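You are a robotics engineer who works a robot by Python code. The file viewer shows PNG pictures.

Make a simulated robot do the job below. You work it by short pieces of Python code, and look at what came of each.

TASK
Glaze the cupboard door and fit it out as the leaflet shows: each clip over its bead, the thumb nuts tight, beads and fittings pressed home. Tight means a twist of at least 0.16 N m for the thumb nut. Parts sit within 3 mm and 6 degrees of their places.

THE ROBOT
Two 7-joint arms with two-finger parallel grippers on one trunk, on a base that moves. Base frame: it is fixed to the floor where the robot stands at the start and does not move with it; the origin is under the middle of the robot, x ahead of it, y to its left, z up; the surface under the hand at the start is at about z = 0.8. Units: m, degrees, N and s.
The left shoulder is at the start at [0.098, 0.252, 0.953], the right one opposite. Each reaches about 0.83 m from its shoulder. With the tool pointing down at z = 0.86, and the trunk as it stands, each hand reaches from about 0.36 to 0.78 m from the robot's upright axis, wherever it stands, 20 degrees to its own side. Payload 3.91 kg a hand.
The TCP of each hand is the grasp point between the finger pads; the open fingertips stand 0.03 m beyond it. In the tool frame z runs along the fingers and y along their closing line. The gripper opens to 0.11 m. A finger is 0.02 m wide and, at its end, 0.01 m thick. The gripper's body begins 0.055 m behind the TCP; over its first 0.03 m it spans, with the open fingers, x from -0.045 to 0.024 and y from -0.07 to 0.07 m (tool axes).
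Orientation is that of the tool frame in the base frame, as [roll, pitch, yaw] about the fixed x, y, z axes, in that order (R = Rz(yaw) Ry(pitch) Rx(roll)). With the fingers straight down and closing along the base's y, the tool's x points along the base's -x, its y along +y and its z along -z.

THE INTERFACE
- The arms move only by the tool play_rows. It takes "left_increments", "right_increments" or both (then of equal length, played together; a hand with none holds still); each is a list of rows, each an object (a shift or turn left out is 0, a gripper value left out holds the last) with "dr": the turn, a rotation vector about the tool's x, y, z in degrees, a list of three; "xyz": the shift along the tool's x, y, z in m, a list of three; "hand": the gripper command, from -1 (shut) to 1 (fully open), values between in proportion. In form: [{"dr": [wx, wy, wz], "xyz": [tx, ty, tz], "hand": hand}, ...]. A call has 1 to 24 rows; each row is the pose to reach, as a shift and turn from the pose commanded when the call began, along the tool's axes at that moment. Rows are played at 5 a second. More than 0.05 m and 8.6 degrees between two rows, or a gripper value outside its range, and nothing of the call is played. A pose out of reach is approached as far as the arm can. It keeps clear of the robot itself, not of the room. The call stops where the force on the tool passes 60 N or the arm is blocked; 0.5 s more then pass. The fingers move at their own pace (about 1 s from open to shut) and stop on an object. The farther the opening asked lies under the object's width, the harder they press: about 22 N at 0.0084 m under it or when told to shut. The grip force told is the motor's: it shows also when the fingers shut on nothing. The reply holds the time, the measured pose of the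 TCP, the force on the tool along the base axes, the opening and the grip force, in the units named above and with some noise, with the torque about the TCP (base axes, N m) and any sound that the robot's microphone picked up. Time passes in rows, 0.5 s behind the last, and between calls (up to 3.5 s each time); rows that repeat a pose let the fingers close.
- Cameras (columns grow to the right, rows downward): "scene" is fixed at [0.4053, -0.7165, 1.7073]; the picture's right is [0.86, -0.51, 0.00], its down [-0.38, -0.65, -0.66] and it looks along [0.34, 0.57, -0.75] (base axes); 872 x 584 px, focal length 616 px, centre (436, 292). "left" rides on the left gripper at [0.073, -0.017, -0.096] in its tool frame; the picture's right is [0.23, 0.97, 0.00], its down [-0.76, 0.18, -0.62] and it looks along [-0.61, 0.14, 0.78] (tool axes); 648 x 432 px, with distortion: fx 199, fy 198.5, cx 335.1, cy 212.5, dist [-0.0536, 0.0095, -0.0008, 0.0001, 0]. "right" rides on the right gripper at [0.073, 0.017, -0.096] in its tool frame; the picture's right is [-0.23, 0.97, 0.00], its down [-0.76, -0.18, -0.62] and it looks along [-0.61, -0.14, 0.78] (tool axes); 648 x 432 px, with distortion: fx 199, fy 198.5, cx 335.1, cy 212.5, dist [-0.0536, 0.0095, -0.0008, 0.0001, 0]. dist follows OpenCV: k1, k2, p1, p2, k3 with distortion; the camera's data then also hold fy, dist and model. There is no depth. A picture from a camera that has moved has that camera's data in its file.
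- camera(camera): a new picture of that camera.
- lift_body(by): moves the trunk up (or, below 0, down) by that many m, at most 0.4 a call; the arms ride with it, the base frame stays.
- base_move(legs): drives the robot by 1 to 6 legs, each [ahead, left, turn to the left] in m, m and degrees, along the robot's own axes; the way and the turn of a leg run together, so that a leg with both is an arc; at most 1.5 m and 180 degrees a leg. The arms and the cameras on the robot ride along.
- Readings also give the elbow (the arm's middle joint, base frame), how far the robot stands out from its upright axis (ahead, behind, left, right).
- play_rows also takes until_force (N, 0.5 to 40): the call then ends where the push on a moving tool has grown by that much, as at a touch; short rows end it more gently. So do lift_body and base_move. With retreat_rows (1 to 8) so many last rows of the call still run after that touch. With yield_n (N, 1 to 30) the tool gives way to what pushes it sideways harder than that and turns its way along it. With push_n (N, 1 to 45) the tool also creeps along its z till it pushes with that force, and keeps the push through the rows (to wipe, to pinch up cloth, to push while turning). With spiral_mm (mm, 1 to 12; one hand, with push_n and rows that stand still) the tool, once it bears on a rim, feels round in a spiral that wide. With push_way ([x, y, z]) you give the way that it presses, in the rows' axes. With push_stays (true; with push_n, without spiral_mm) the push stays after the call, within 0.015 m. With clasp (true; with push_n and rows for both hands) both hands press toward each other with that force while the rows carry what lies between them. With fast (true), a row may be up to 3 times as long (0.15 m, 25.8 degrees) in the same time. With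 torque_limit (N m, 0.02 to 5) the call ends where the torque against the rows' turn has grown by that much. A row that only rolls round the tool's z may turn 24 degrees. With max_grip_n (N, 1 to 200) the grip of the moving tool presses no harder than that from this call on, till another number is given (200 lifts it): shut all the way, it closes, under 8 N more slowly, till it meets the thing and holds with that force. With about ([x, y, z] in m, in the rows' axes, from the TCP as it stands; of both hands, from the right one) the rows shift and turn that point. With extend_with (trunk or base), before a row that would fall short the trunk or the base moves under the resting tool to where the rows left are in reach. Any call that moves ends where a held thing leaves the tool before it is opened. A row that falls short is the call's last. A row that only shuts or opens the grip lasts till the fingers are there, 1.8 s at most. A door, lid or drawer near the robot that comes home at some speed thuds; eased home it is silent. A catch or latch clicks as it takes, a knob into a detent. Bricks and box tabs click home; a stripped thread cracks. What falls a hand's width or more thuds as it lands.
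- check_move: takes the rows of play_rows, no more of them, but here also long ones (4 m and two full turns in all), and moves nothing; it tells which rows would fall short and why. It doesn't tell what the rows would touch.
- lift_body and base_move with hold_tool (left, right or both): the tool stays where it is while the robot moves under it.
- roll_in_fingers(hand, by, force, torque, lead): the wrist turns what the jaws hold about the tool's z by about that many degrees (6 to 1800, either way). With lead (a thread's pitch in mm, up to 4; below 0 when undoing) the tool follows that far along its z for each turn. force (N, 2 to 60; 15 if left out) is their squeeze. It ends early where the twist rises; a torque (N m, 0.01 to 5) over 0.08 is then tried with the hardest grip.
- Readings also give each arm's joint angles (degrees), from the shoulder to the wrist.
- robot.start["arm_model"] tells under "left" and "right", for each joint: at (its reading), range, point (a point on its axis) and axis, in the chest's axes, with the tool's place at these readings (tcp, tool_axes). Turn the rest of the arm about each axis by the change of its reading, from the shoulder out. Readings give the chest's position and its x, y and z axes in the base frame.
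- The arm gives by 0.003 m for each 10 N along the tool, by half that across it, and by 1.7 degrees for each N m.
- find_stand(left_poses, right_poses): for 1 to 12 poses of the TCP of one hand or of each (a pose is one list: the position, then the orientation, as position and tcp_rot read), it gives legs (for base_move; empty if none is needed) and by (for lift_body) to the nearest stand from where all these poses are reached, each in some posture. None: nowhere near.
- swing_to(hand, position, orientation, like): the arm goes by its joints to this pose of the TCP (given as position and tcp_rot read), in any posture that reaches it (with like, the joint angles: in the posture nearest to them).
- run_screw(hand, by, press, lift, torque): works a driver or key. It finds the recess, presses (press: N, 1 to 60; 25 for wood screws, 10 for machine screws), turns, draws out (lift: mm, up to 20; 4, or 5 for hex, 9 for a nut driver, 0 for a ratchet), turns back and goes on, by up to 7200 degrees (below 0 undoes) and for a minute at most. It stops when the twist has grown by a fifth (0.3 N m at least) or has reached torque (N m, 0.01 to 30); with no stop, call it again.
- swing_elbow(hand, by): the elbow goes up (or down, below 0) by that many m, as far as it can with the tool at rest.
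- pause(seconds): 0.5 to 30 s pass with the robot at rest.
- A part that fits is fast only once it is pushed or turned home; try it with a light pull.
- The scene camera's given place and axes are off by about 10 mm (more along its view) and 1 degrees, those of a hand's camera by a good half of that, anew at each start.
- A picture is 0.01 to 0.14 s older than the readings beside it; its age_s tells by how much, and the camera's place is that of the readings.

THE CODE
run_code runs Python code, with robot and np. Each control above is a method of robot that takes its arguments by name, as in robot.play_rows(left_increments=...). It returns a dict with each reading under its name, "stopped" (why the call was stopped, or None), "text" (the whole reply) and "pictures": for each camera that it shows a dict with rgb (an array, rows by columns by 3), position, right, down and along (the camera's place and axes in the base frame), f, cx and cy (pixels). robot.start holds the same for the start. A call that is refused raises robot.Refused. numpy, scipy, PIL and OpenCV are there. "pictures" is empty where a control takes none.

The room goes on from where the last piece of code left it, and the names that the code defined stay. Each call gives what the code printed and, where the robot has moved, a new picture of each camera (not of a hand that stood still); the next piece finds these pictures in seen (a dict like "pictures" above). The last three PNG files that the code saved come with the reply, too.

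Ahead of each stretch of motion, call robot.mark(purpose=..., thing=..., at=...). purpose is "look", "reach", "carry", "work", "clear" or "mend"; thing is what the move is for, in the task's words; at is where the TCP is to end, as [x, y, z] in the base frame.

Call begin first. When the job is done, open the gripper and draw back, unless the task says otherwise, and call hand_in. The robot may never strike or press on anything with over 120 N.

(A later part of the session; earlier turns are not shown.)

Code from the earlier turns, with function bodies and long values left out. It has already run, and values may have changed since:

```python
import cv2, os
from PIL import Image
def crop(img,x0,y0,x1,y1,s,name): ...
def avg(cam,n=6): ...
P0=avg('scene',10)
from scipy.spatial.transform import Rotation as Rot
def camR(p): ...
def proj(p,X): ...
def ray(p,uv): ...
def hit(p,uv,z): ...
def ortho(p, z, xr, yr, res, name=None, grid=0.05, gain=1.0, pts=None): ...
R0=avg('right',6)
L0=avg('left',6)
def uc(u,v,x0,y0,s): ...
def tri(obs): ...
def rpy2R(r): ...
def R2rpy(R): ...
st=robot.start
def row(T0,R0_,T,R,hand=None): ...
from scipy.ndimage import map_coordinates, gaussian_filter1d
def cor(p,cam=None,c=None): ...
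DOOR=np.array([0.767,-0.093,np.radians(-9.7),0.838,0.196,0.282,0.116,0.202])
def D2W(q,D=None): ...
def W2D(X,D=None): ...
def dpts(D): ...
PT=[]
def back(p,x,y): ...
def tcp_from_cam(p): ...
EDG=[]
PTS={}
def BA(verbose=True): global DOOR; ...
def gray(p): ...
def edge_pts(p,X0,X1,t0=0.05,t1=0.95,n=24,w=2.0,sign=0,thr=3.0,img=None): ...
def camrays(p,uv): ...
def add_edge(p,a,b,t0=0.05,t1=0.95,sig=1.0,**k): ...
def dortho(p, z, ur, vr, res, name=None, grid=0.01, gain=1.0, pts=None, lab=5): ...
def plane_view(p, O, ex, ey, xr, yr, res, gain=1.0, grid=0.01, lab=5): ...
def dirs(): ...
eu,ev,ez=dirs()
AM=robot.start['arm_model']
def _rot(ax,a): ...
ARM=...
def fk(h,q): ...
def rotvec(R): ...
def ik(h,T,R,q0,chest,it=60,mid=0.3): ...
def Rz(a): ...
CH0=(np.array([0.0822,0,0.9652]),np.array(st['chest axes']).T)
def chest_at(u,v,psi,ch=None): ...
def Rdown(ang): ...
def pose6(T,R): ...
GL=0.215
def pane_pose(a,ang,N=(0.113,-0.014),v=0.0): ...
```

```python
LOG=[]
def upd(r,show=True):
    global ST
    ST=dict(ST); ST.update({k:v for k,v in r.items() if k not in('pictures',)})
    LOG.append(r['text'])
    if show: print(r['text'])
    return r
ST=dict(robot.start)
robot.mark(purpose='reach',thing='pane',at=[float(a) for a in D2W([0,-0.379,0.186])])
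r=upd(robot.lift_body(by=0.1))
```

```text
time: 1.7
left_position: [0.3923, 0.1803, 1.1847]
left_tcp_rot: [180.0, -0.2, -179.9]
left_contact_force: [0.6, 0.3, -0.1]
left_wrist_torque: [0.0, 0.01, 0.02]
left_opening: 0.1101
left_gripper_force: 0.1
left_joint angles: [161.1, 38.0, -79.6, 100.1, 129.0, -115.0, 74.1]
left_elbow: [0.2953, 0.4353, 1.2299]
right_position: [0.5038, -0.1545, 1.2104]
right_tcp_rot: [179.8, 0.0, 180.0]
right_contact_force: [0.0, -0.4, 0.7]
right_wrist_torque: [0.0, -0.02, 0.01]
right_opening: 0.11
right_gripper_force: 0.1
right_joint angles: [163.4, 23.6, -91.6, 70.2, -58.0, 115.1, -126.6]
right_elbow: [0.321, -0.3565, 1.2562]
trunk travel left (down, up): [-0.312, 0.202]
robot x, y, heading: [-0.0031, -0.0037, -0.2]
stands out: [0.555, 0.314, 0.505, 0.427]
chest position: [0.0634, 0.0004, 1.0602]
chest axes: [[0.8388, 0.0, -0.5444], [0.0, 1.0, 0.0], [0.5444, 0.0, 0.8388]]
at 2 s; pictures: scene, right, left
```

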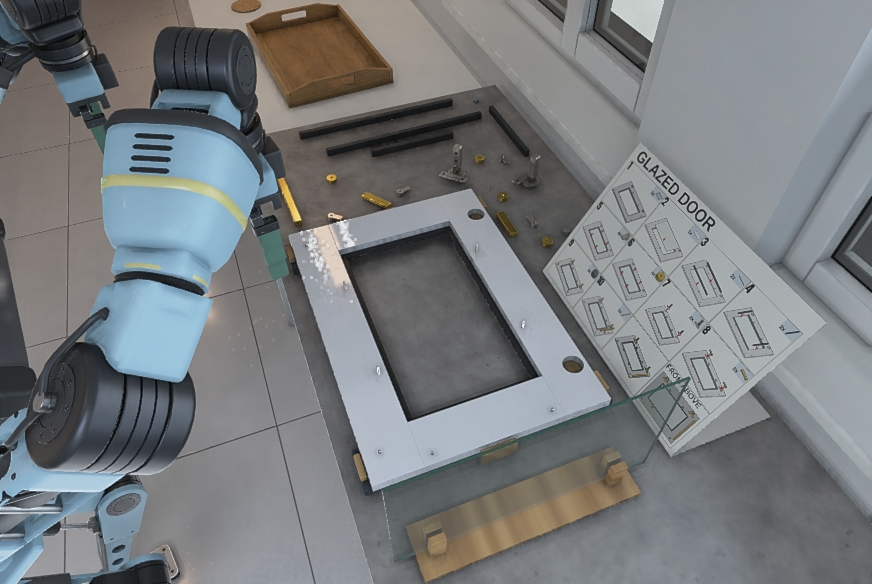

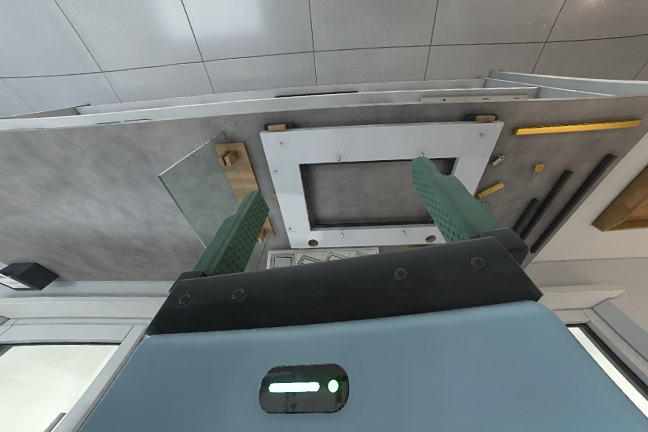

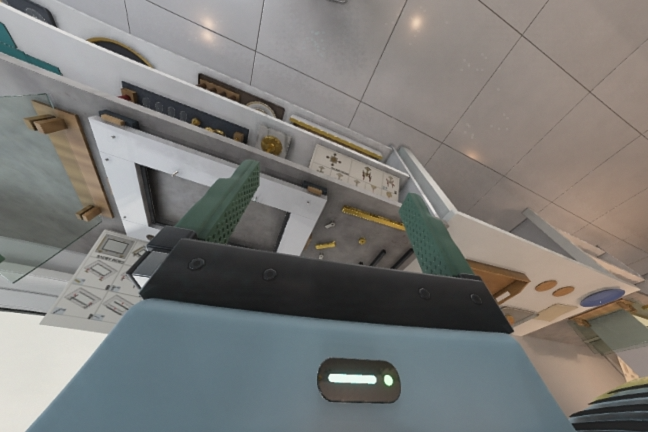

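```python
PICS=[]
def snap(cam,n=4):
    p=avg(cam,n); p['cam']=cam; p['time']=ST['time']; PICS.append(p); return p
def gmask(p):
    # gripper mask for hand cameras: green fingers, and the body below its upper edge
    m=np.zeros(p['rgb'].shape[:2],np.uint8)
    if p['cam']=='right': cv2.fillPoly(m,[np.int32([[70,432],[140,325],[172,268],[480,228],[520,222],[548,290],[648,390],[648,432]])],1)
    if p['cam']=='left': cv2.fillPoly(m,[np.int32([[10,432],[130,295],[122,268],[160,220],[200,230],[478,268],[520,335],[575,432]])],1)
    r=p['rgb'].astype(int); g=(r[...,1]-r[...,0]>14)&(r[...,1]-r[...,2]>2)
    if p['cam']=='scene': g|=(r[...,2]-r[...,0]>35)
    m|=cv2.morphologyEx(g.astype(np.uint8),cv2.MORPH_OPEN,np.ones((3,3),np.uint8))
    return cv2.dilate(m,np.ones((9,9),np.uint8))>0
def auto_edges(p,w=2.5,which=None,sig=1.2,maxd=0.75):
    P=dpts(DOOR); q=cor(p); C=W2D(q['position']); M=gmask(p); out=[]
    E={('A','B'):(0,-1,1),('B','C'):(1,1,1),('C','D'):(0,1,1),('D','A'):(1,-1,1),('iA','iB'):(0,-1,0),('iB','iC'):(1,1,0),('iC','iD'):(0,1,0),('iD','iA'):(1,-1,0)}
    for (a,b),(ax,sg,outer) in E.items():
        if which and (a+b) not in which: continue
        e=W2D(P[a])[ax]; wall_seen=((C[ax]-e)*sg>0) if outer else ((C[ax]-e)*sg<0)
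        good=[]
        nrm=(eu if ax==0 else ev)*sg*(1 if outer else -1) # points off the top face
        for t in np.linspace(0.04,0.96,36):
            X=P[a]+(P[b]-P[a])*t; uv=proj(q,X)
            if np.linalg.norm(X-q['position'])>maxd and p['cam']!='scene': continue
            if not(12<uv[0]<M.shape[1]-12 and 8<uv[1]<M.shape[0]-8) or M[int(uv[1]),int(uv[0])]: continue
            d=proj(q,X+(P[b]-P[a])*0.002)-uv; d/=np.linalg.norm(d); nn=np.array([-d[1],d[0]])
            if wall_seen and abs((proj(q,X-0.014*ez)-uv)@nn)<4.5: continue
            sgn=-np.sign((proj(q,X+nrm*0.002)-uv)@nn)
            r=edge_pts(p,P[a],P[b],t,t,1,w=w,sign=sgn,thr=5)
            if len(r): good.append((t,(r[0]-uv)@nn,r[0]))
        if len(good)<6: continue
        t=np.array([g[0] for g in good]); o=np.array([g[1] for g in good]); best=None
        for i in range(len(t)):
            for j in range(i+3,len(t)):
                k=(o[j]-o[i])/(t[j]-t[i]); inl=np.abs(o-o[i]-k*(t-t[i]))<0.3
                if best is None or inl.sum()>best.sum(): best=inl
        if best.sum()<6: continue
        uv=np.array([g[2] for g in good])[best]; r=camrays(p,uv); r/=np.linalg.norm(r,axis=1,keepdims=True)
        out.append((p,(a,b),r,sig*np.sqrt(max(1,len(uv)/8))*0.5)); print(p['cam'],a+b,len(uv),'off',o[best].mean().round(2),'wall' if wall_seen else '')
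    return out
R1=snap('right'); L1=snap('left'); P1=snap('scene')
for p in (R1,L1):
    T,Rt=tcp_from_cam(p); print(T.round(4),R2rpy(Rt).round(2))
for p in (R1,L1): EDG+=auto_edges(p)
EDG+=auto_edges(P1,which=['AB','BC'])
PT+=[(P1,'f5',np.array([245.3,288.0]),1.5)]
BA(False)
CH1=(np.array([0.0634,0,1.0602]),np.array(ST['chest axes']).T)
def interp(p0,p1,n):
    w=rotvec(p1[1]@p0[1].T)
    return [(p0[0]+(p1[0]-p0[0])*k/n,Rot.from_rotvec(w*k/n).as_matrix()@p0[1]) for k in range(1,n+1)]
def follow(h,q,path,chest):
    lo,hi=ARM[h]['rng'].T; Q=[];E=[];W=[]
    for T,R in path:
        q,e,P=ik(h,T,R,q,chest,it=30); Q.append(q);E.append(e);W.append(P)
    return np.array(Q),np.array(E),np.array(W)
qr=np.radians(ST['right_joint angles'])
for ang in (90,270):
  for bu,bv,psi in [(-0.55,0,10),(-0.55,0,0),(-0.55,-0.1,0),(-0.55,0.05,0),(-0.54,0.0,20),(-0.54,-0.1,20),(-0.54,-0.1,35),(-0.54,0,35)]:
    ch=chest_at(bu,bv,psi,CH1); t,Rr,_,_=fk('right',qr); p=(ch[0]+ch[1]@t,ch[1]@Rr)
    ps=[(D2W([0,-0.379,0.26]),Rdown(180)),(D2W([0,-0.379,0.186]),Rdown(180)),(D2W([0,-0.379,0.26]),Rdown(180)),pane_pose(70,ang,(0.105,0.035)),pane_pose(70,ang),pane_pose(45,ang),pane_pose(25,ang),(D2W([-0.12,0,0.04]),_rot(ev,-np.radians(20))@Rdown(ang))]
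    path=[]
    for k in ps: path+=interp(p,k,5); p=k
    Q,E,W=follow('right',qr,path,ch); Wc=(W[:,5]-ch[0])@ch[1]
    print(ang,bu,bv,psi,(E.reshape(-1,5).max(1)*1000).round(0),np.degrees(Q[34]).round(0),Wc[34].round(2))
```

```text
[ 0.5039 -0.1557  1.2105] [ 1.7982e+02 -5.0000e-02 -1.7994e+02]
[0.3934 0.1799 1.1831] [-1.7999e+02 -1.6000e-01 -1.7986e+02]
right BC 17 off -0.57 
right DA 36 off -0.07 
right iAiB 30 off 0.33 
left BC 16 off -0.07 
left DA 9 off 0.08 
left iAiB 24 off 0.15 
left iDiA 6 off -0.05 wall
scene BC 36 off -0.11 
scene [ 3.3  5.8 20.7] [-0.29  0.25  0.67]
left [ 1.5 -3.  -2.8] [-0.04 -0.19  0.11]
right [ 0.9 -1.1  0.1] [ 0.08 -0.26 -0.44]
door [ 0.7682 -0.1006 -0.1755  0.8364  0.1989  0.2802  0.117   0.2017] -10.06 sd [0.0015 0.0014 0.0039 0.0015 0.0008 0.0008 0.0005 0.0006]
90 -0.55 0 10 [0. 0. 0. 0. 0. 0. 0. 0.] [ 149.    9. -122.  136. -136.  101.   51.] [ 0.23 -0.05  0.07]
90 -0.55 0 0 [0. 0. 0. 0. 0. 0. 0. 0.] [ 146.    2. -118.  128. -139.   97.   43.] [0.23 0.   0.07]
90 -0.55 -0.1 0 [0. 0. 0. 0. 0. 0. 0. 0.] [ 143.  -13. -113.  110. -134.   96.   39.] [0.23 0.1  0.07]
90 -0.55 0.05 0 [0. 0. 0. 0. 0. 0. 0. 0.] [ 146.   11. -120.  135. -144.   97.   42.] [ 0.23 -0.05  0.07]
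90 -0.54 0.0 20 [72. 61.  0.  0.  0.  0. 44. 29.] [ -50.  147.   72.  144. -148.  115.   33.] [ 0.22 -0.12  0.08]
90 -0.54 -0.1 20 [17.  5. 17.  0.  0.  0.  0.  0.] [ 151.    0. -122.  127. -123.  103.   58.] [ 0.24 -0.    0.08]
90 -0.54 -0.1 35 [95.  0.  0.  0.  0.  0. 62. 41.] [ -40.  147.   65.  144. -134.  115.   48.] [ 0.23 -0.13  0.09]
90 -0.54 0 35 [90.  0.  0.  0.  0. 26. 89. 83.] [ -34.  147.   55.  144. -126.  115.   56.] [ 0.24 -0.15  0.08]
270 -0.55 0 10 [  0.   0.   0. 160. 187.  95.   0.   0.] [ 152.    7. -124.  136. -134.   99. -127.] [ 0.23 -0.05  0.07]
270 -0.55 0 0 [  0.   0.   0. 239. 262. 137.   0.   0.] [ 150.   -0. -120.  128. -137.   94. -133.] [ 0.23 -0.    0.07]
270 -0.55 -0.1 0 [  0.   0.   0. 139. 136. 154.   0.   0.] [ 147.  -14. -115.  110. -131.   93. -138.] [0.23 0.1  0.07]
270 -0.55 0.05 0 [  0.   0.   0. 236. 239. 218.   0.   0.] [ 150.    8. -123.  135. -142.   94. -134.] [ 0.23 -0.05  0.07]
270 -0.54 0.0 20 [ 72.  61.   0. 110. 101.  66.  44.  29.] [ -50.  147.   72.  144. -148.  115. -147.] [ 0.22 -0.12  0.08]
270 -0.54 -0.1 20 [ 17.   5.  17. 113.  91.  49.   0.   0.] [ 152.   -0. -122.  127. -122.  101. -122.] [ 0.24 -0.    0.08]
270 -0.54 -0.1 35 [95.  0.  0. 37. 35.  0. 62. 41.] [ -40.  147.   65.  144. -134.  115. -132.] [ 0.23 -0.13  0.09]
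270 -0.54 0 35 [90.  0.  0. 44. 45. 26. 89. 83.] [ -34.  147.   55.  144. -126.  115. -124.] [ 0.24 -0.15  0.08]
at 2 s; pictures: none, as the robot has not moved
```

```python
ang=90
for bx,by in [(0.14,0),(0.16,0),(0.18,0),(0.20,0),(0.18,-0.05),(0.16,-0.05),(0.16,-0.1)]:
    b=W2D([bx,by,0]); ch=chest_at(b[0],b[1],10.06,CH1); t,Rr,_,_=fk('right',qr); p=(ch[0]+ch[1]@t,ch[1]@Rr)
    ps=[(D2W([0,-0.379,0.26]),Rdown(180)),(D2W([0,-0.379,0.186]),Rdown(180)),(D2W([0,-0.379,0.26]),Rdown(180)),pane_pose(75,ang,(0.105,0.035)),pane_pose(75,ang),pane_pose(45,ang),pane_pose(25,ang),(D2W([-0.12,0,0.04]),_rot(ev,-np.radians(10))@Rdown(ang))]
    path=[]
    for k in ps: path+=interp(p,k,5); p=k
    Q,E,W=follow('right',qr,path,ch); Wc=(W[:,5]-ch[0])@ch[1]
    print(bx,by,(E.reshape(-1,5).max(1)*1000).round(0),Wc[34].round(2))
    for i in (4,19,24,34,39): print('    ',np.degrees(Q[i]).round(0))
```

```text
0.14 0 [0. 0. 0. 0. 0. 0. 0. 0.] [ 0.3  -0.06  0.12]
     [ 154.   52. -100.   62.  -80.  112. -160.]
     [146.   9. -95.  48. -84.  95. -41.]
     [141.  11. -94.  52. -87.  91. -39.]
     [ 142.   18. -119.  122. -145.   93.   34.]
     [131.  26. -97. 105. -94.  85.   0.]
0.16 0 [0. 0. 0. 0. 0. 0. 0. 0.] [ 0.28 -0.06  0.11]
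     [ 155.   55.  -99.   68.  -80.  113. -157.]
     [147.  12. -94.  57. -83.  95. -36.]
     [142.  14. -94.  61. -87.  91. -34.]
     [ 143.   17. -120.  126. -144.   96.   37.]
     [131.  26. -97. 110. -94.  85.   4.]
0.18 0 [0. 0. 0. 0. 0. 0. 0. 0.] [ 0.27 -0.06  0.1 ]
     [ 156.   59.  -97.   74.  -79.  115. -154.]
     [147.  16. -93.  65. -83.  95. -31.]
     [143.  17. -94.  68. -87.  92. -29.]
     [ 145.   15. -121.  129. -142.   98.   41.]
     [132.  27. -97. 114. -94.  85.   7.]
0.2 0 [0. 0. 0. 0. 0. 0. 0. 0.] [ 0.25 -0.06  0.08]
     [ 158.   62.  -99.   79.  -78.  115. -152.]
     [148.  18. -93.  71. -82.  96. -27.]
     [143.  20. -93.  75. -86.  92. -26.]
     [ 147.   13. -122.  133. -140.  100.   45.]
     [133.  27. -98. 118. -94.  85.  11.]
0.18 -0.05 [0. 0. 0. 0. 0. 0. 0. 0.] [ 0.27 -0.01  0.1 ]
     [ 155.   57.  -97.   80.  -76.  113. -145.]
     [148.   8. -94.  58. -82.  95. -30.]
     [143.  10. -94.  62. -86.  92. -28.]
     [ 146.    6. -119.  123. -136.   97.   43.]
     [132.  18. -98. 108. -93.  84.  10.]
0.16 -0.05 [0. 0. 0. 0. 0. 0. 0. 0.] [ 0.28 -0.01  0.11]
     [ 155.   54.  -98.   74.  -76.  112. -148.]
     [147.   4. -94.  50. -83.  95. -35.]
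     [142.   6. -94.  54. -86.  91. -33.]
     [ 144.    7. -119.  119. -138.   95.   40.]
     [132.  18. -97. 104. -93.  84.   6.]
0.16 -0.1 [0. 0. 0. 0. 0. 0. 0. 0.] [0.28 0.04 0.11]
     [ 155.   51.  -97.   79.  -73.  111. -140.]
     [146.  -5. -94.  38. -82.  95. -37.]
     [141.  -3. -94.  44. -86.  92. -33.]
     [ 144.   -1. -117.  112. -134.   95.   40.]
     [132.   9. -97.  97. -92.  84.   8.]
at 2 s; pictures: none, as the robot has not moved
```

```python
print(seen['right']['position'],R1['position'],seen['right']['along'],R1['along'])
def mark(purpose,thing,at): robot.mark(purpose=purpose,thing=thing,at=[round(float(a),4) for a in at])
mark('reach','pane',D2W([0,-0.379,0.186]))
r=upd(robot.base_move(legs=[[0.17,-0.02,0]]))
R2=snap('right'); L2=snap('left')
for p in (R2,L2):
    T,Rt=tcp_from_cam(p); print(T.round(4),R2rpy(Rt).round(2))
e2=auto_edges(R2)+auto_edges(L2)
```

```text
[ 0.4315 -0.1386  1.3066] [ 0.4315 -0.1386  1.3066] [ 0.6071 -0.139  -0.7824] [ 0.6071 -0.139  -0.7824]
time: 3.6
left_position: [0.5675, 0.1589, 1.1842]
left_tcp_rot: [180.0, -0.1, -180.0]
left_contact_force: [0.3, -0.1, -0.5]
left_wrist_torque: [-0.02, 0.0, 0.01]
left_opening: 0.1101
left_gripper_force: 0.0
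left_joint angles: [161.2, 38.0, -79.5, 100.1, 129.0, -115.0, 74.1]
left_elbow: [0.4693, 0.4128, 1.2281]
right_position: [0.6773, -0.1759, 1.2103]
right_tcp_rot: [179.8, 0.0, 179.9]
right_contact_force: [0.2, 0.0, -0.5]
right_wrist_torque: [0.0, 0.03, 0.02]
right_opening: 0.11
right_gripper_force: 0.1
right_joint angles: [163.4, 23.5, -91.6, 70.0, -58.1, 115.1, -126.7]
right_elbow: [0.4944, -0.3782, 1.2552]
trunk travel left (down, up): [-0.312, 0.202]
robot x, y, heading: [0.1714, -0.0213, -0.3]
stands out: [0.556, 0.313, 0.504, 0.426]
chest position: [0.2374, -0.0208, 1.0607]
chest axes: [[0.8385, -0.0013, -0.5449], [0.0015, 1.0, 0.0], [0.5449, -0.0008, 0.8385]]
[ 0.678  -0.1754  1.2105] [ 1.7986e+02 -5.0000e-02  1.7990e+02]
[0.569  0.1588 1.1834] [-1.7987e+02 -6.0000e-02  1.7992e+02]
right AB 36 off 0.08 
right BC 33 off -0.43 
right CD 25 off 0.35 
right DA 36 off 0.2 
right iAiB 36 off -0.36 
left BC 33 off 0.25 
left DA 24 off -0.5 
left iAiB 36 off 0.74 
left iDiA 36 off -0.65 wall
at 4 s; pictures: scene, right, left
```

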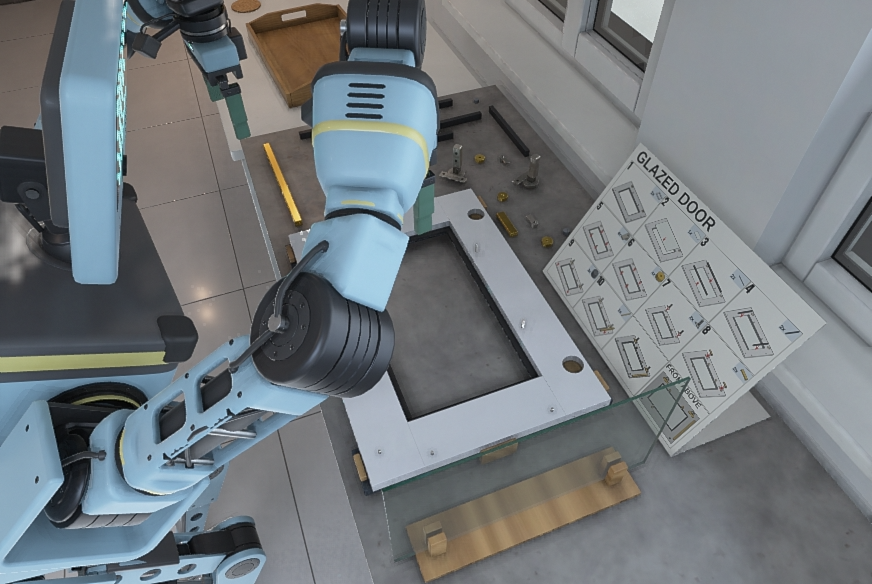

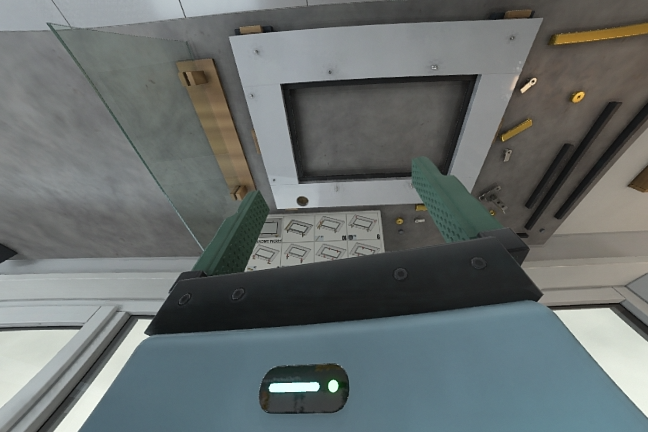

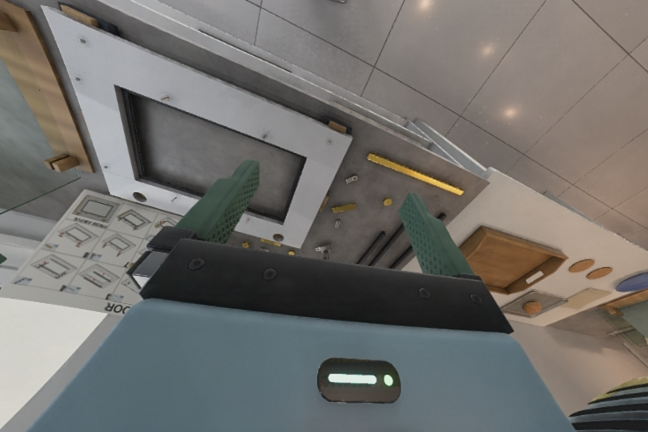

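```python
EDG+=e2; BA(False); eu,ev,ez=dirs()
def campose(h):
    p=robot.camera(camera=h)['pictures'][h]; p['cam']=h; return tcp_from_cam(p)
def now(h): return campose(h)
def hv(w): return float(np.clip(w/0.11*2-1,-1,1))
HAND={'left':1.0,'right':1.0}
def plan(p0,keys,step=0.042,rstep=8.0,blend=0.03,ease=True,w0=None):
    # keys: (T,R[,opening]); corners are rounded; returns poses with openings
    pts=[(p0[0],p0[1],w0)]
    for k in keys: pts.append((np.array(k[0],float),k[1],k[2] if len(k)>2 and k[2] is not None else pts[-1][2]))
    L=[max(np.linalg.norm(b[0]-a[0])/step,np.degrees(np.linalg.norm(rotvec(b[1]@a[1].T)))/rstep,1e-3) for a,b in zip(pts,pts[1:])]
    S=np.concatenate([[0],np.cumsum(L)])
    def at(s):
        s=np.clip(s,0,S[-1]); i=min(np.searchsorted(S,s,side='right')-1,len(L)-1); f=(s-S[i])/L[i]; a,b=pts[i],pts[i+1]
        return a[0]+(b[0]-a[0])*f,Rot.from_rotvec(rotvec(b[1]@a[1].T)*f).as_matrix()@a[1],(None if a[2] is None else a[2]+(b[2]-a[2])*f)
    tot=S[-1]
    if ease and tot>1.0:
        n=int(np.ceil(tot+1.0)); v=np.ones(n); v[0]=0.6; v[-1]=0.4; ss=np.cumsum(v)/v.sum()*tot
    else:
        n=max(1,int(np.ceil(tot-1e-6))); ss=np.arange(1,n+1)/n*tot
    out=[]
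    for s in ss:
        T,R,w=at(s); b=min(blend/step,s,tot-s)
        if b>1e-3 and len(keys)>1: T=np.mean([at(s+d)[0] for d in np.linspace(-b,b,9)],0)
        out.append((T,R,w))
    return out
def rows_of(p0,path):
    return [row(p0[0],p0[1],T,R,None if w is None else hv(w)) for T,R,w in path]
KEEP=('time','position','tcp_rot','contact_force','wrist_torque','opening','gripper_force','joint angles')
def brief(r,h):
    ls=[l for l in r['text'].split('\n') if not(l.startswith(('left_' if h=='right' else 'right_','trunk travel','stands out','chest','robot x')) or '_elbow' in l or '_tcp_rot' in l or '_position' in l)]
    T=np.array(r[h+'_position']); R=rpy2R(r[h+'_tcp_rot']); Rd=Rz(-np.degrees(DOOR[2]))@R
    print('; '.join(l.replace(h+'_','') for l in ls),'| D',(W2D(T)*1000).round(1),'ang %.1f'%np.degrees(np.arctan2(Rd[1,0],Rd[0,0])),'z',Rd[:,2].round(3))
OPEN={'left':0.11,'right':0.11}
def go(h,keys,step=0.042,rstep=8.0,blend=0.03,ease=True,check=True,p0=None,hold=0,dry=False,show=True,**kw):
    p0=p0 or now(h); hasw=any(len(k)>2 and k[2] is not None for k in keys)
    path=plan(p0,keys,step,rstep,blend,ease,OPEN[h] if hasw else None); path+= [path[-1]]*hold
    if dry or check:
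        sub=path if len(path)<=24 else [path[i] for i in np.linspace(0,len(path)-1,24).round().astype(int)]
        c=robot.check_move(**{h+'_increments':rows_of(p0,sub)})
        if dry or 'every row' not in c['text']:
            print(len(path),'rows:',c['text'])
            if dry: return path
            raise RuntimeError('out of reach')
    while path:
        n=len(path) if len(path)<=24 else min(24,(len(path)+1)//2 if len(path)<=48 else 24); seg,path=path[:n],path[n:]
        r=upd(robot.play_rows(**{h+'_increments':rows_of(p0,seg)},**kw),False); p0=seg[-1][:2]
        if hasw: OPEN[h]=seg[-1][2]
        if r['stopped']: break
    if show: brief(r,h)
    return r
def grip(h,w,**kw):
    r=upd(robot.play_rows(**{h+'_increments':[{'hand':hv(w)}]},**kw),False); OPEN[h]=w; brief(r,h); return r
def Dp(u,v,z): return D2W([u,v,z])
T,R=now('right'); print(W2D(T))
go('right',[(Dp(0,-0.379,0.30),Rdown(180),0.05),(Dp(0,-0.379,0.25),Rdown(180),0.04)])
R3=snap('right'); e3=auto_edges(R3)
Image.fromarray(cv2.resize(R3['rgb'],None,fx=2.4,fy=2.4,interpolation=cv2.INTER_CUBIC)).save('a.png')
print(W2D(now('right')[0]))
```

```text
scene [ 3.2  6.9 21.2] [-0.22  0.28  0.72]
left [ 1.7 -3.2 -3.3] [-0.13 -0.17  0.16]
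right [ 0.8 -1.1  0.3] [ 0.01 -0.27 -0.39]
door [ 0.7686 -0.1007 -0.177   0.8366  0.1987  0.2802  0.1169  0.2018] -10.14 sd [0.0011 0.001  0.0021 0.0011 0.0005 0.0005 0.0004 0.0005]
[-0.07603679 -0.08950674  0.37389815]
time: 5.9; contact_force: [-0.7, -0.1, 0.1]; wrist_torque: [0.01, 0.03, -0.02]; opening: 0.0396; gripper_force: 0.1; joint angles: [158.6, 57.3, -103.9, 75.6, -75.4, 110.5, -151.2]; right joints allow a turn about the tool's z of: [320.0, -20.0] | D [-1.000e-01 -3.798e+02  2.502e+02] ang 179.9 z [ 0.002  0.003 -1.   ]
right CD 30 off 1.15 
right iDiA 33 off 0.82 
[-0.00111122 -0.37869473  0.25114732]
at 6 s; pictures: scene, right, a.png
```

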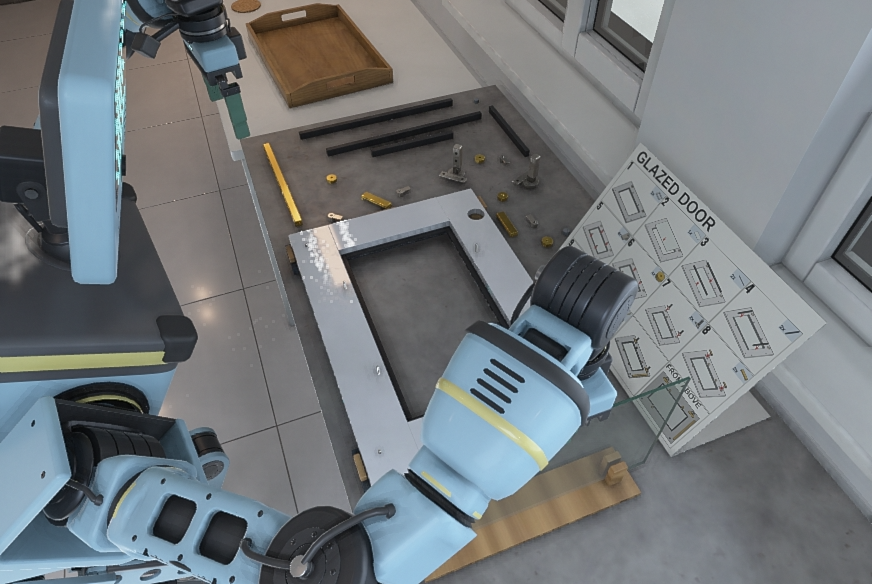

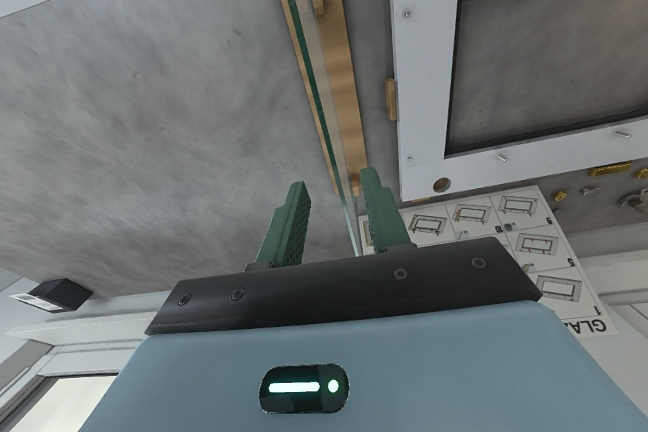

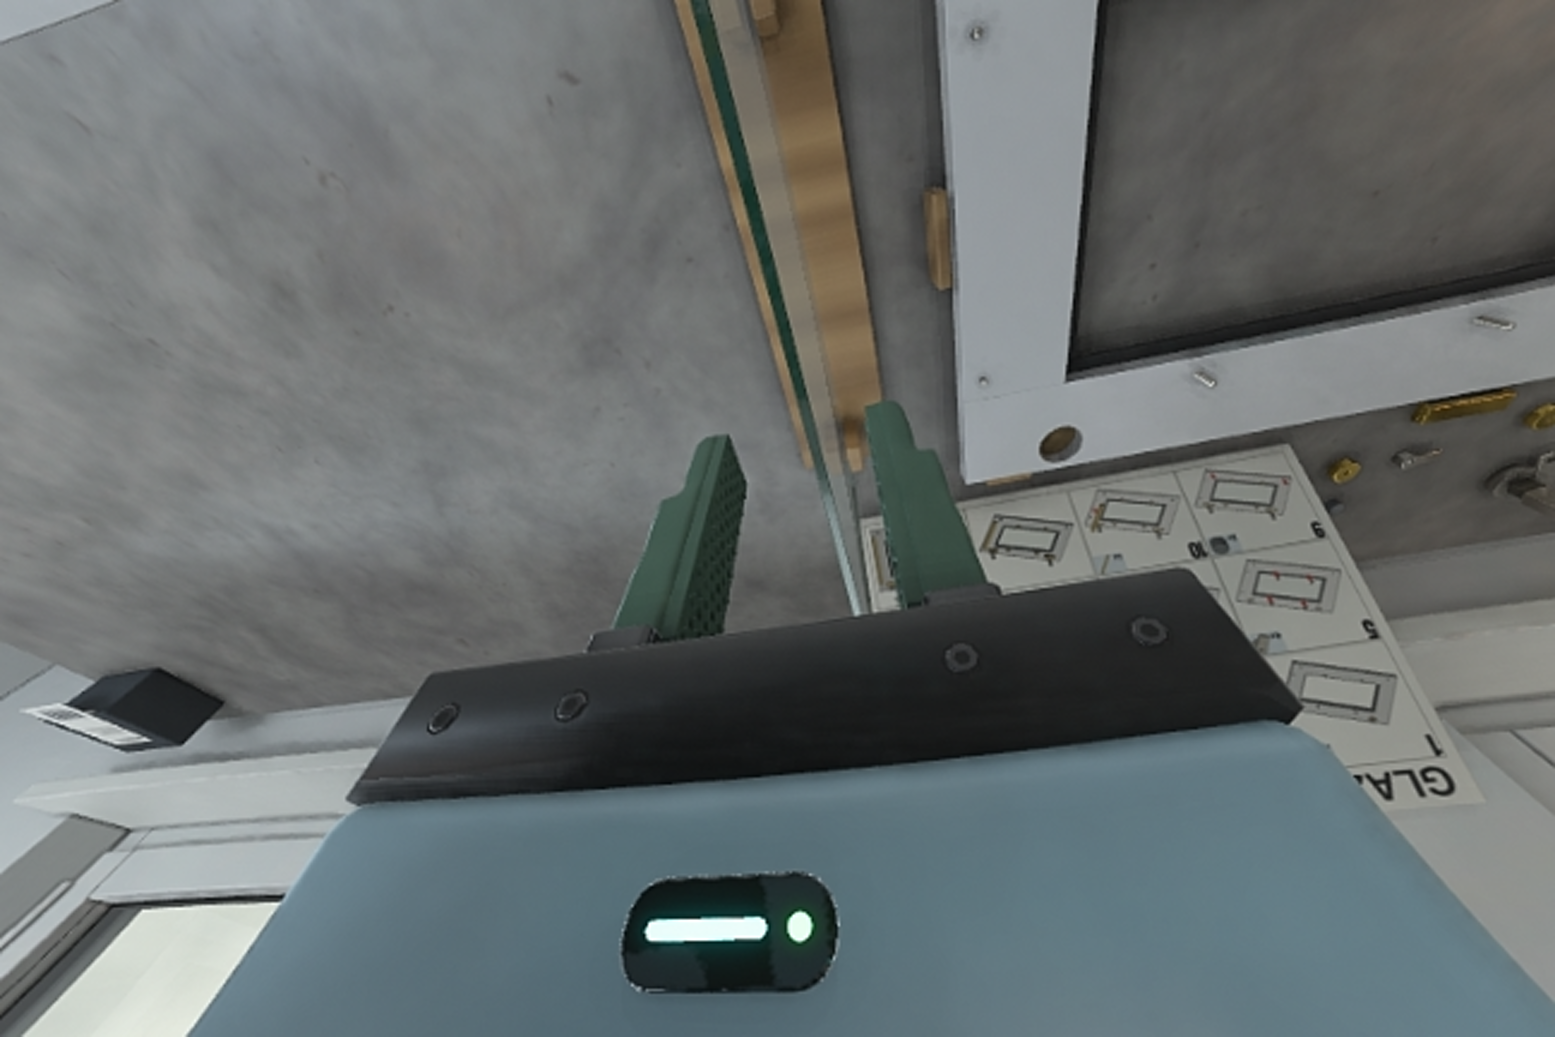

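```python
np.set_printoptions(suppress=True,linewidth=170)
EDG+=e3; BA(False); eu,ev,ez=dirs()
for k in ('pTN','pBN','pBF','s1','s2','bR','bL'): print(k,(W2D(PTS[k])*1000).round(1))
im=dortho(R3,0.2005,(-0.1,0.12),(-0.41,-0.35),0.00025,None,gain=1.2,lab=1)
im2=dortho(R3,0.0,(-0.12,0.21),(-0.30,0.12),0.00025*0.33/0.22,None,gain=1.1)
Image.fromarray(np.hstack([im[:870],im2[:870]])).save('a.png')
Image.fromarray(plane_view(R2,D2W([0,-0.379,0]),eu,ez,(-0.23,0.23),(-0.06,0.23),0.0004,gain=1.2)).save('b.png')
print(W2D(now('right')[0]))
```

```text
scene [ 3.1  8.4 25.2] [-0.13  0.2   0.78]
left [ 1.5 -3.1 -3.8] [-0.14 -0.08  0.21]
right [ 0.6 -0.9  0.9] [ 0.12 -0.17 -0.3 ]
door [ 0.7675 -0.0995 -0.1776  0.837   0.1978  0.2798  0.1163  0.2014] -10.18 sd [0.001  0.0009 0.0017 0.001  0.0004 0.0004 0.0003 0.0004]
pTN [-199.  -379.3  200.7]
pBN [-198.8 -379.3  -30.7]
pBF [ 200.9 -380.5  -32.6]
s1 [ -99.6 -264.7    2.1]
s2 [ 100.4 -264.5    2.4]
bR [-171.6 -234.5    2.1]
bL [-172.1  235.3    1.8]
[ 0.00039202 -0.37966057  0.2507576 ]
at 6 s; pictures: a.png, b.png
```

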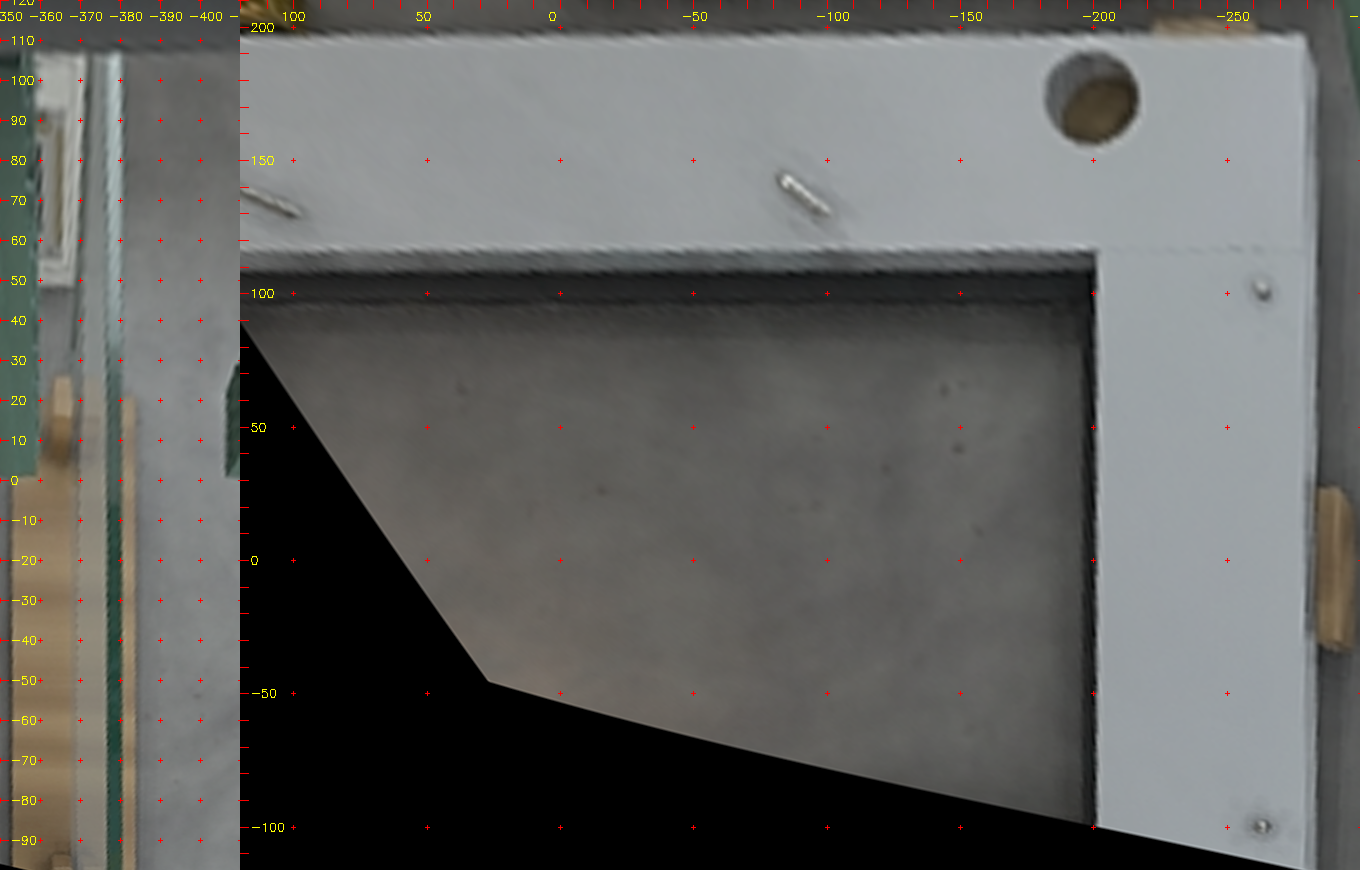

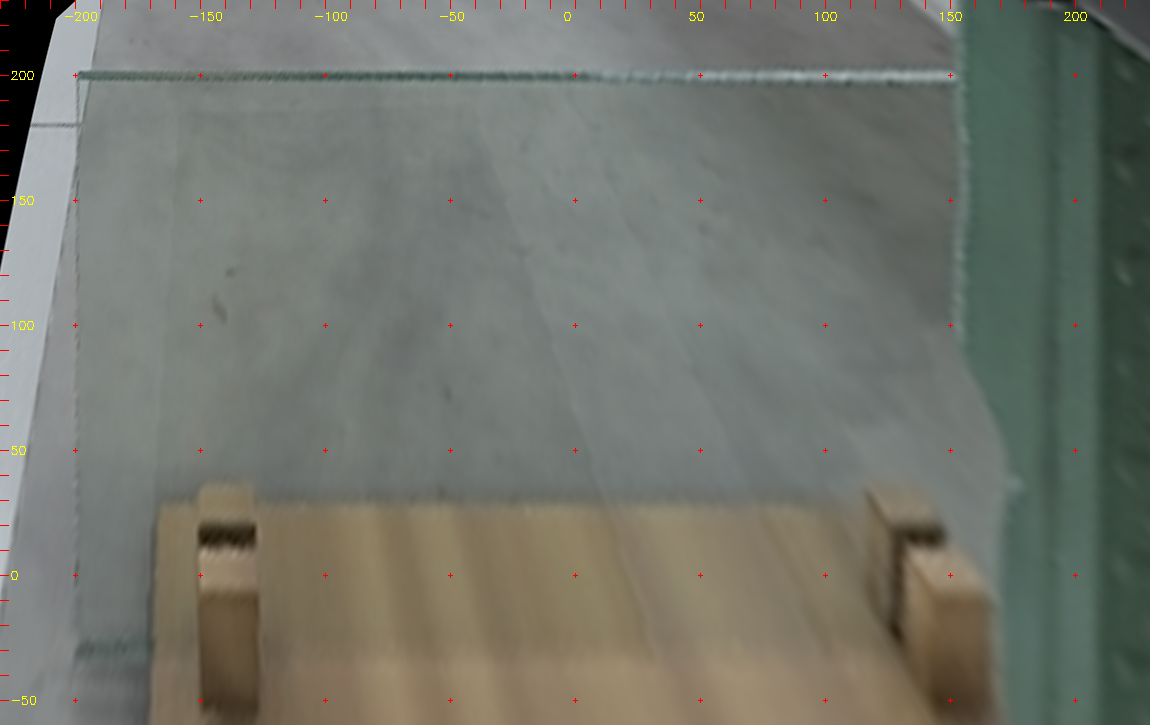

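```python
mark('reach','pane',Dp(0.0005,-0.3787,0.185))
r=go('right',[(Dp(0.0005,-0.3787,0.185),Rdown(180),0.016)],step=0.03)
r=grip('right',0.0)
Tg,Rg=now('right'); print('grasp',W2D(Tg),W2D(ST['right_position']))
```

```text
time: 7.2; contact_force: [-0.4, 0.4, -0.2]; wrist_torque: [0.03, -0.03, 0.01]; opening: 0.0162; gripper_force: 0.0; joint angles: [154.6, 61.9, -107.2, 83.8, -76.9, 102.3, -149.0]; right joints allow a turn about the tool's z of: [320.0, -20.0] | D [   0.7 -379.8  183.4] ang -179.6 z [ 0.002 -0.005 -1.   ]
time: 7.7; contact_force: [-0.3, 1.3, -0.9]; mean force: [0.29, 0.13, 0.17]; wrist_torque: [0.12, -0.02, -0.03]; opening: 0.0038; gripper_force: 22.4; joint angles: [154.5, 61.9, -107.2, 83.8, -76.8, 102.3, -148.9]; right joints allow a turn about the tool's z of: [320.0, -20.0] | D [   0.6 -379.5  183.2] ang -179.8 z [ 0.003  0.002 -1.   ]
grasp [ 0.00101814 -0.37929123  0.18401263] [ 0.0006253  -0.3794651   0.18320806]
at 8 s; pictures: scene, right
```

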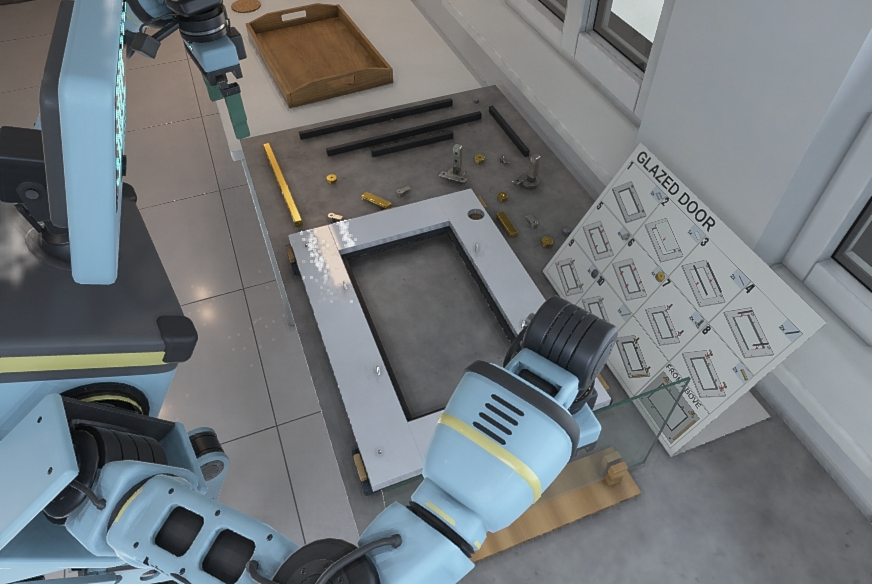

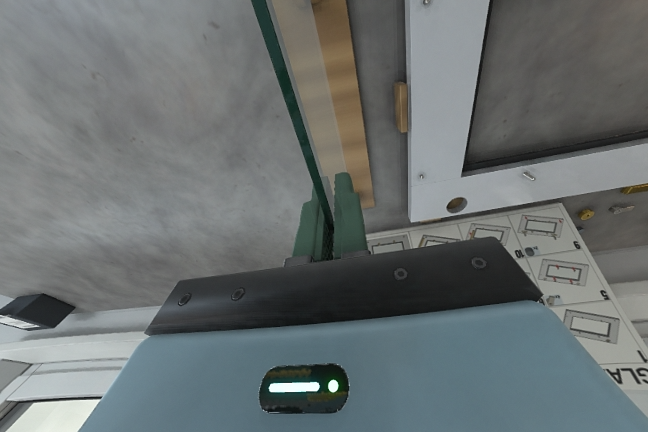

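```python
R4=snap('right')
mark('carry','pane',pane_pose(75,90)[0])
r=go('right',[(Tg+ez*0.088,Rg)],step=0.02)
R5=snap('right')
d=np.abs(R5['f32']-R4['f32']).mean(2)
Image.fromarray(np.hstack([cv2.resize(p['rgb'][0:280,230:400],None,fx=4,fy=4,interpolation=cv2.INTER_CUBIC) for p in (R4,R5)])).save('a.png')
```

```text
time: 9.5; contact_force: [-1.0, 1.2, -9.1]; wrist_torque: [0.0, -0.01, -0.04]; opening: 0.0038; gripper_force: 22.4; joint angles: [160.6, 55.8, -104.2, 73.3, -74.9, 112.3, -152.3]; right joints allow a turn about the tool's z of: [320.0, -20.0] | D [   0.5 -380.   270.8] ang -179.7 z [ 0.003  0.    -1.   ]
at 10 s; pictures: scene, right, a.png
```

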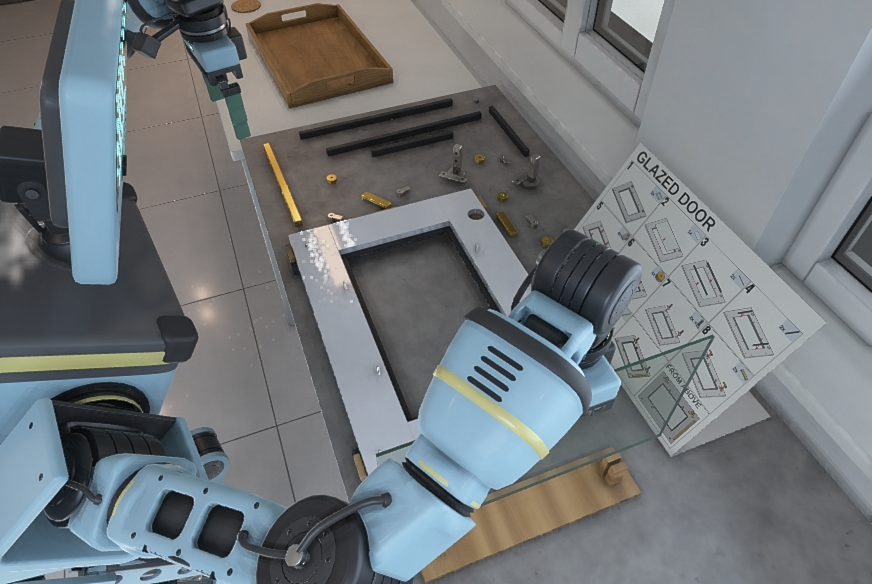

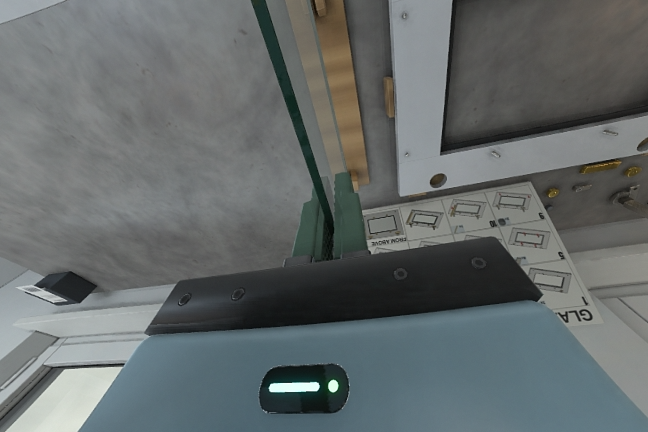

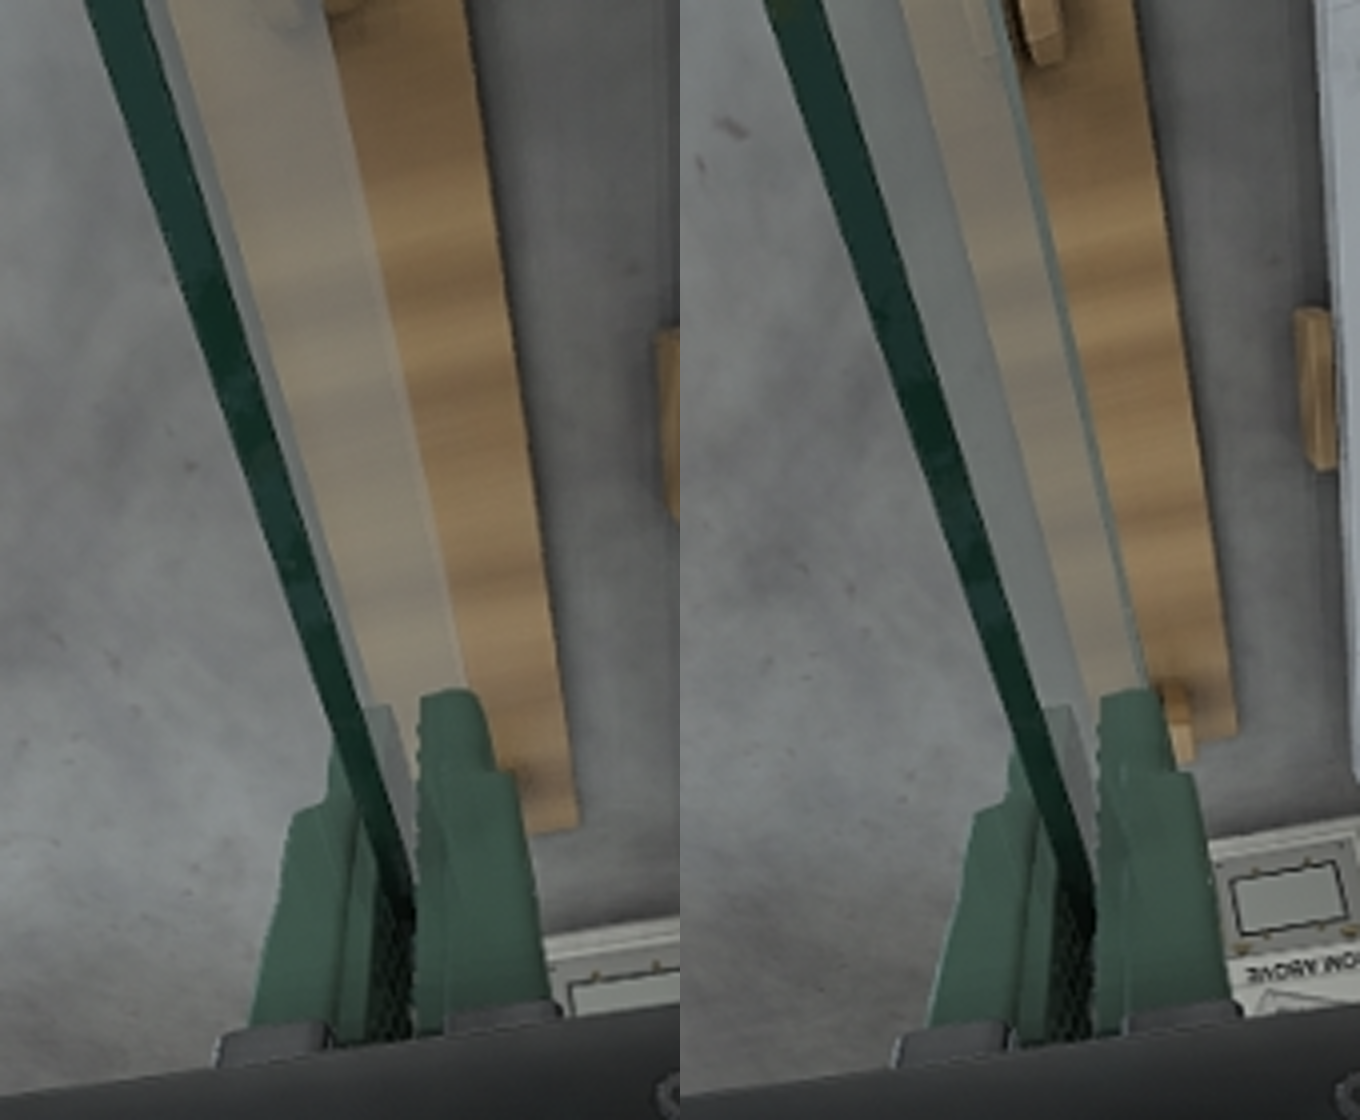

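```python
GL=0.2145
def Rx(a): return _rot([1,0,0],np.radians(a))
def Ry(a): return _rot([0,1,0],np.radians(a))
T0,R0_=now('right'); T1,R1_=pane_pose(78,90,(0.098,0.05))
keys=[(T0+(T1-T0)*s,Rdown(180-90*s)@Rx(-12*s)) for s in (0.25,0.5,0.75,1.0)]+[pane_pose(75,90,(0.106,0.007))]
path=go('right',keys,step=0.03,rstep=6,dry=True)
print([round(min(W2D(T+R@np.array([sx*0.2,0,GL]))[2] for sx in(-1,1)),3) for T,R,w in path])
r=go('right',keys,step=0.03,rstep=6,hold=1)
R6=snap('right'); L6=snap('left'); P6=snap('scene')
T,R=now('right')
cs=[T+R@np.array([sx*0.2,sy*0.002,GL]) for sx in(-1,1) for sy in (-1,1)]
print((W2D(np.array(cs))*1000).round(1))
def zoom(p,X,half,s,marks=(),gain=1.2):
    q=cor(p); c=proj(q,X); M=np.array([[s,0,half*s-c[0]*s],[0,s,half*s-c[1]*s]])
    im=cv2.warpAffine(p['rgb'],M,(int(2*half*s),int(2*half*s)),flags=cv2.INTER_CUBIC); im=np.clip(255*(im/255.)**(1/gain),0,255).astype(np.uint8)
    for i,m in enumerate(marks):
        uv=(proj(q,m)-c+half)*s
        if np.abs(uv).max()<5000: cv2.drawMarker(im,(int(round(uv[0])),int(round(uv[1]))),(255,0,0),cv2.MARKER_CROSS,7,1)
    return im
dp=dpts(DOOR); mk=cs+[dp['iC'],dp['iD']]
ims=[np.hstack([zoom(p,dp[k],25,14,mk) for k in('iC','iD')]) for p in (P6,L6)]
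Image.fromarray(np.vstack(ims)).save('a.png')
```

```text
18 rows: every row is in reach
[np.float64(0.056), np.float64(0.055), np.float64(0.055), np.float64(0.055), np.float64(0.054), np.float64(0.053), np.float64(0.053), np.float64(0.053), np.float64(0.052), np.float64(0.051), np.float64(0.051), np.float64(0.051), np.float64(0.051), np.float64(0.05), np.float64(0.05), np.float64(0.04), np.float64(0.019), np.float64(0.008)]
time: 13.9; contact_force: [-0.4, 0.4, -9.7]; wrist_torque: [-0.01, 0.17, -0.06]; opening: 0.0038; gripper_force: 21.8; joint angles: [153.2, 10.8, -111.1, 63.3, -69.8, 83.5, -32.2]; right joints allow a turn about the tool's z of: [210.0, -140.0] | D [ 52.5  -0.1 213.6] ang 90.1 z [ 0.257 -0.001 -0.966]
[[ 105.3 -200.6    5.5]
 [ 109.1 -200.6    6.6]
 [ 104.5  199.4    4.2]
 [ 108.4  199.4    5.3]]
at 14 s; pictures: scene, right, a.png
```

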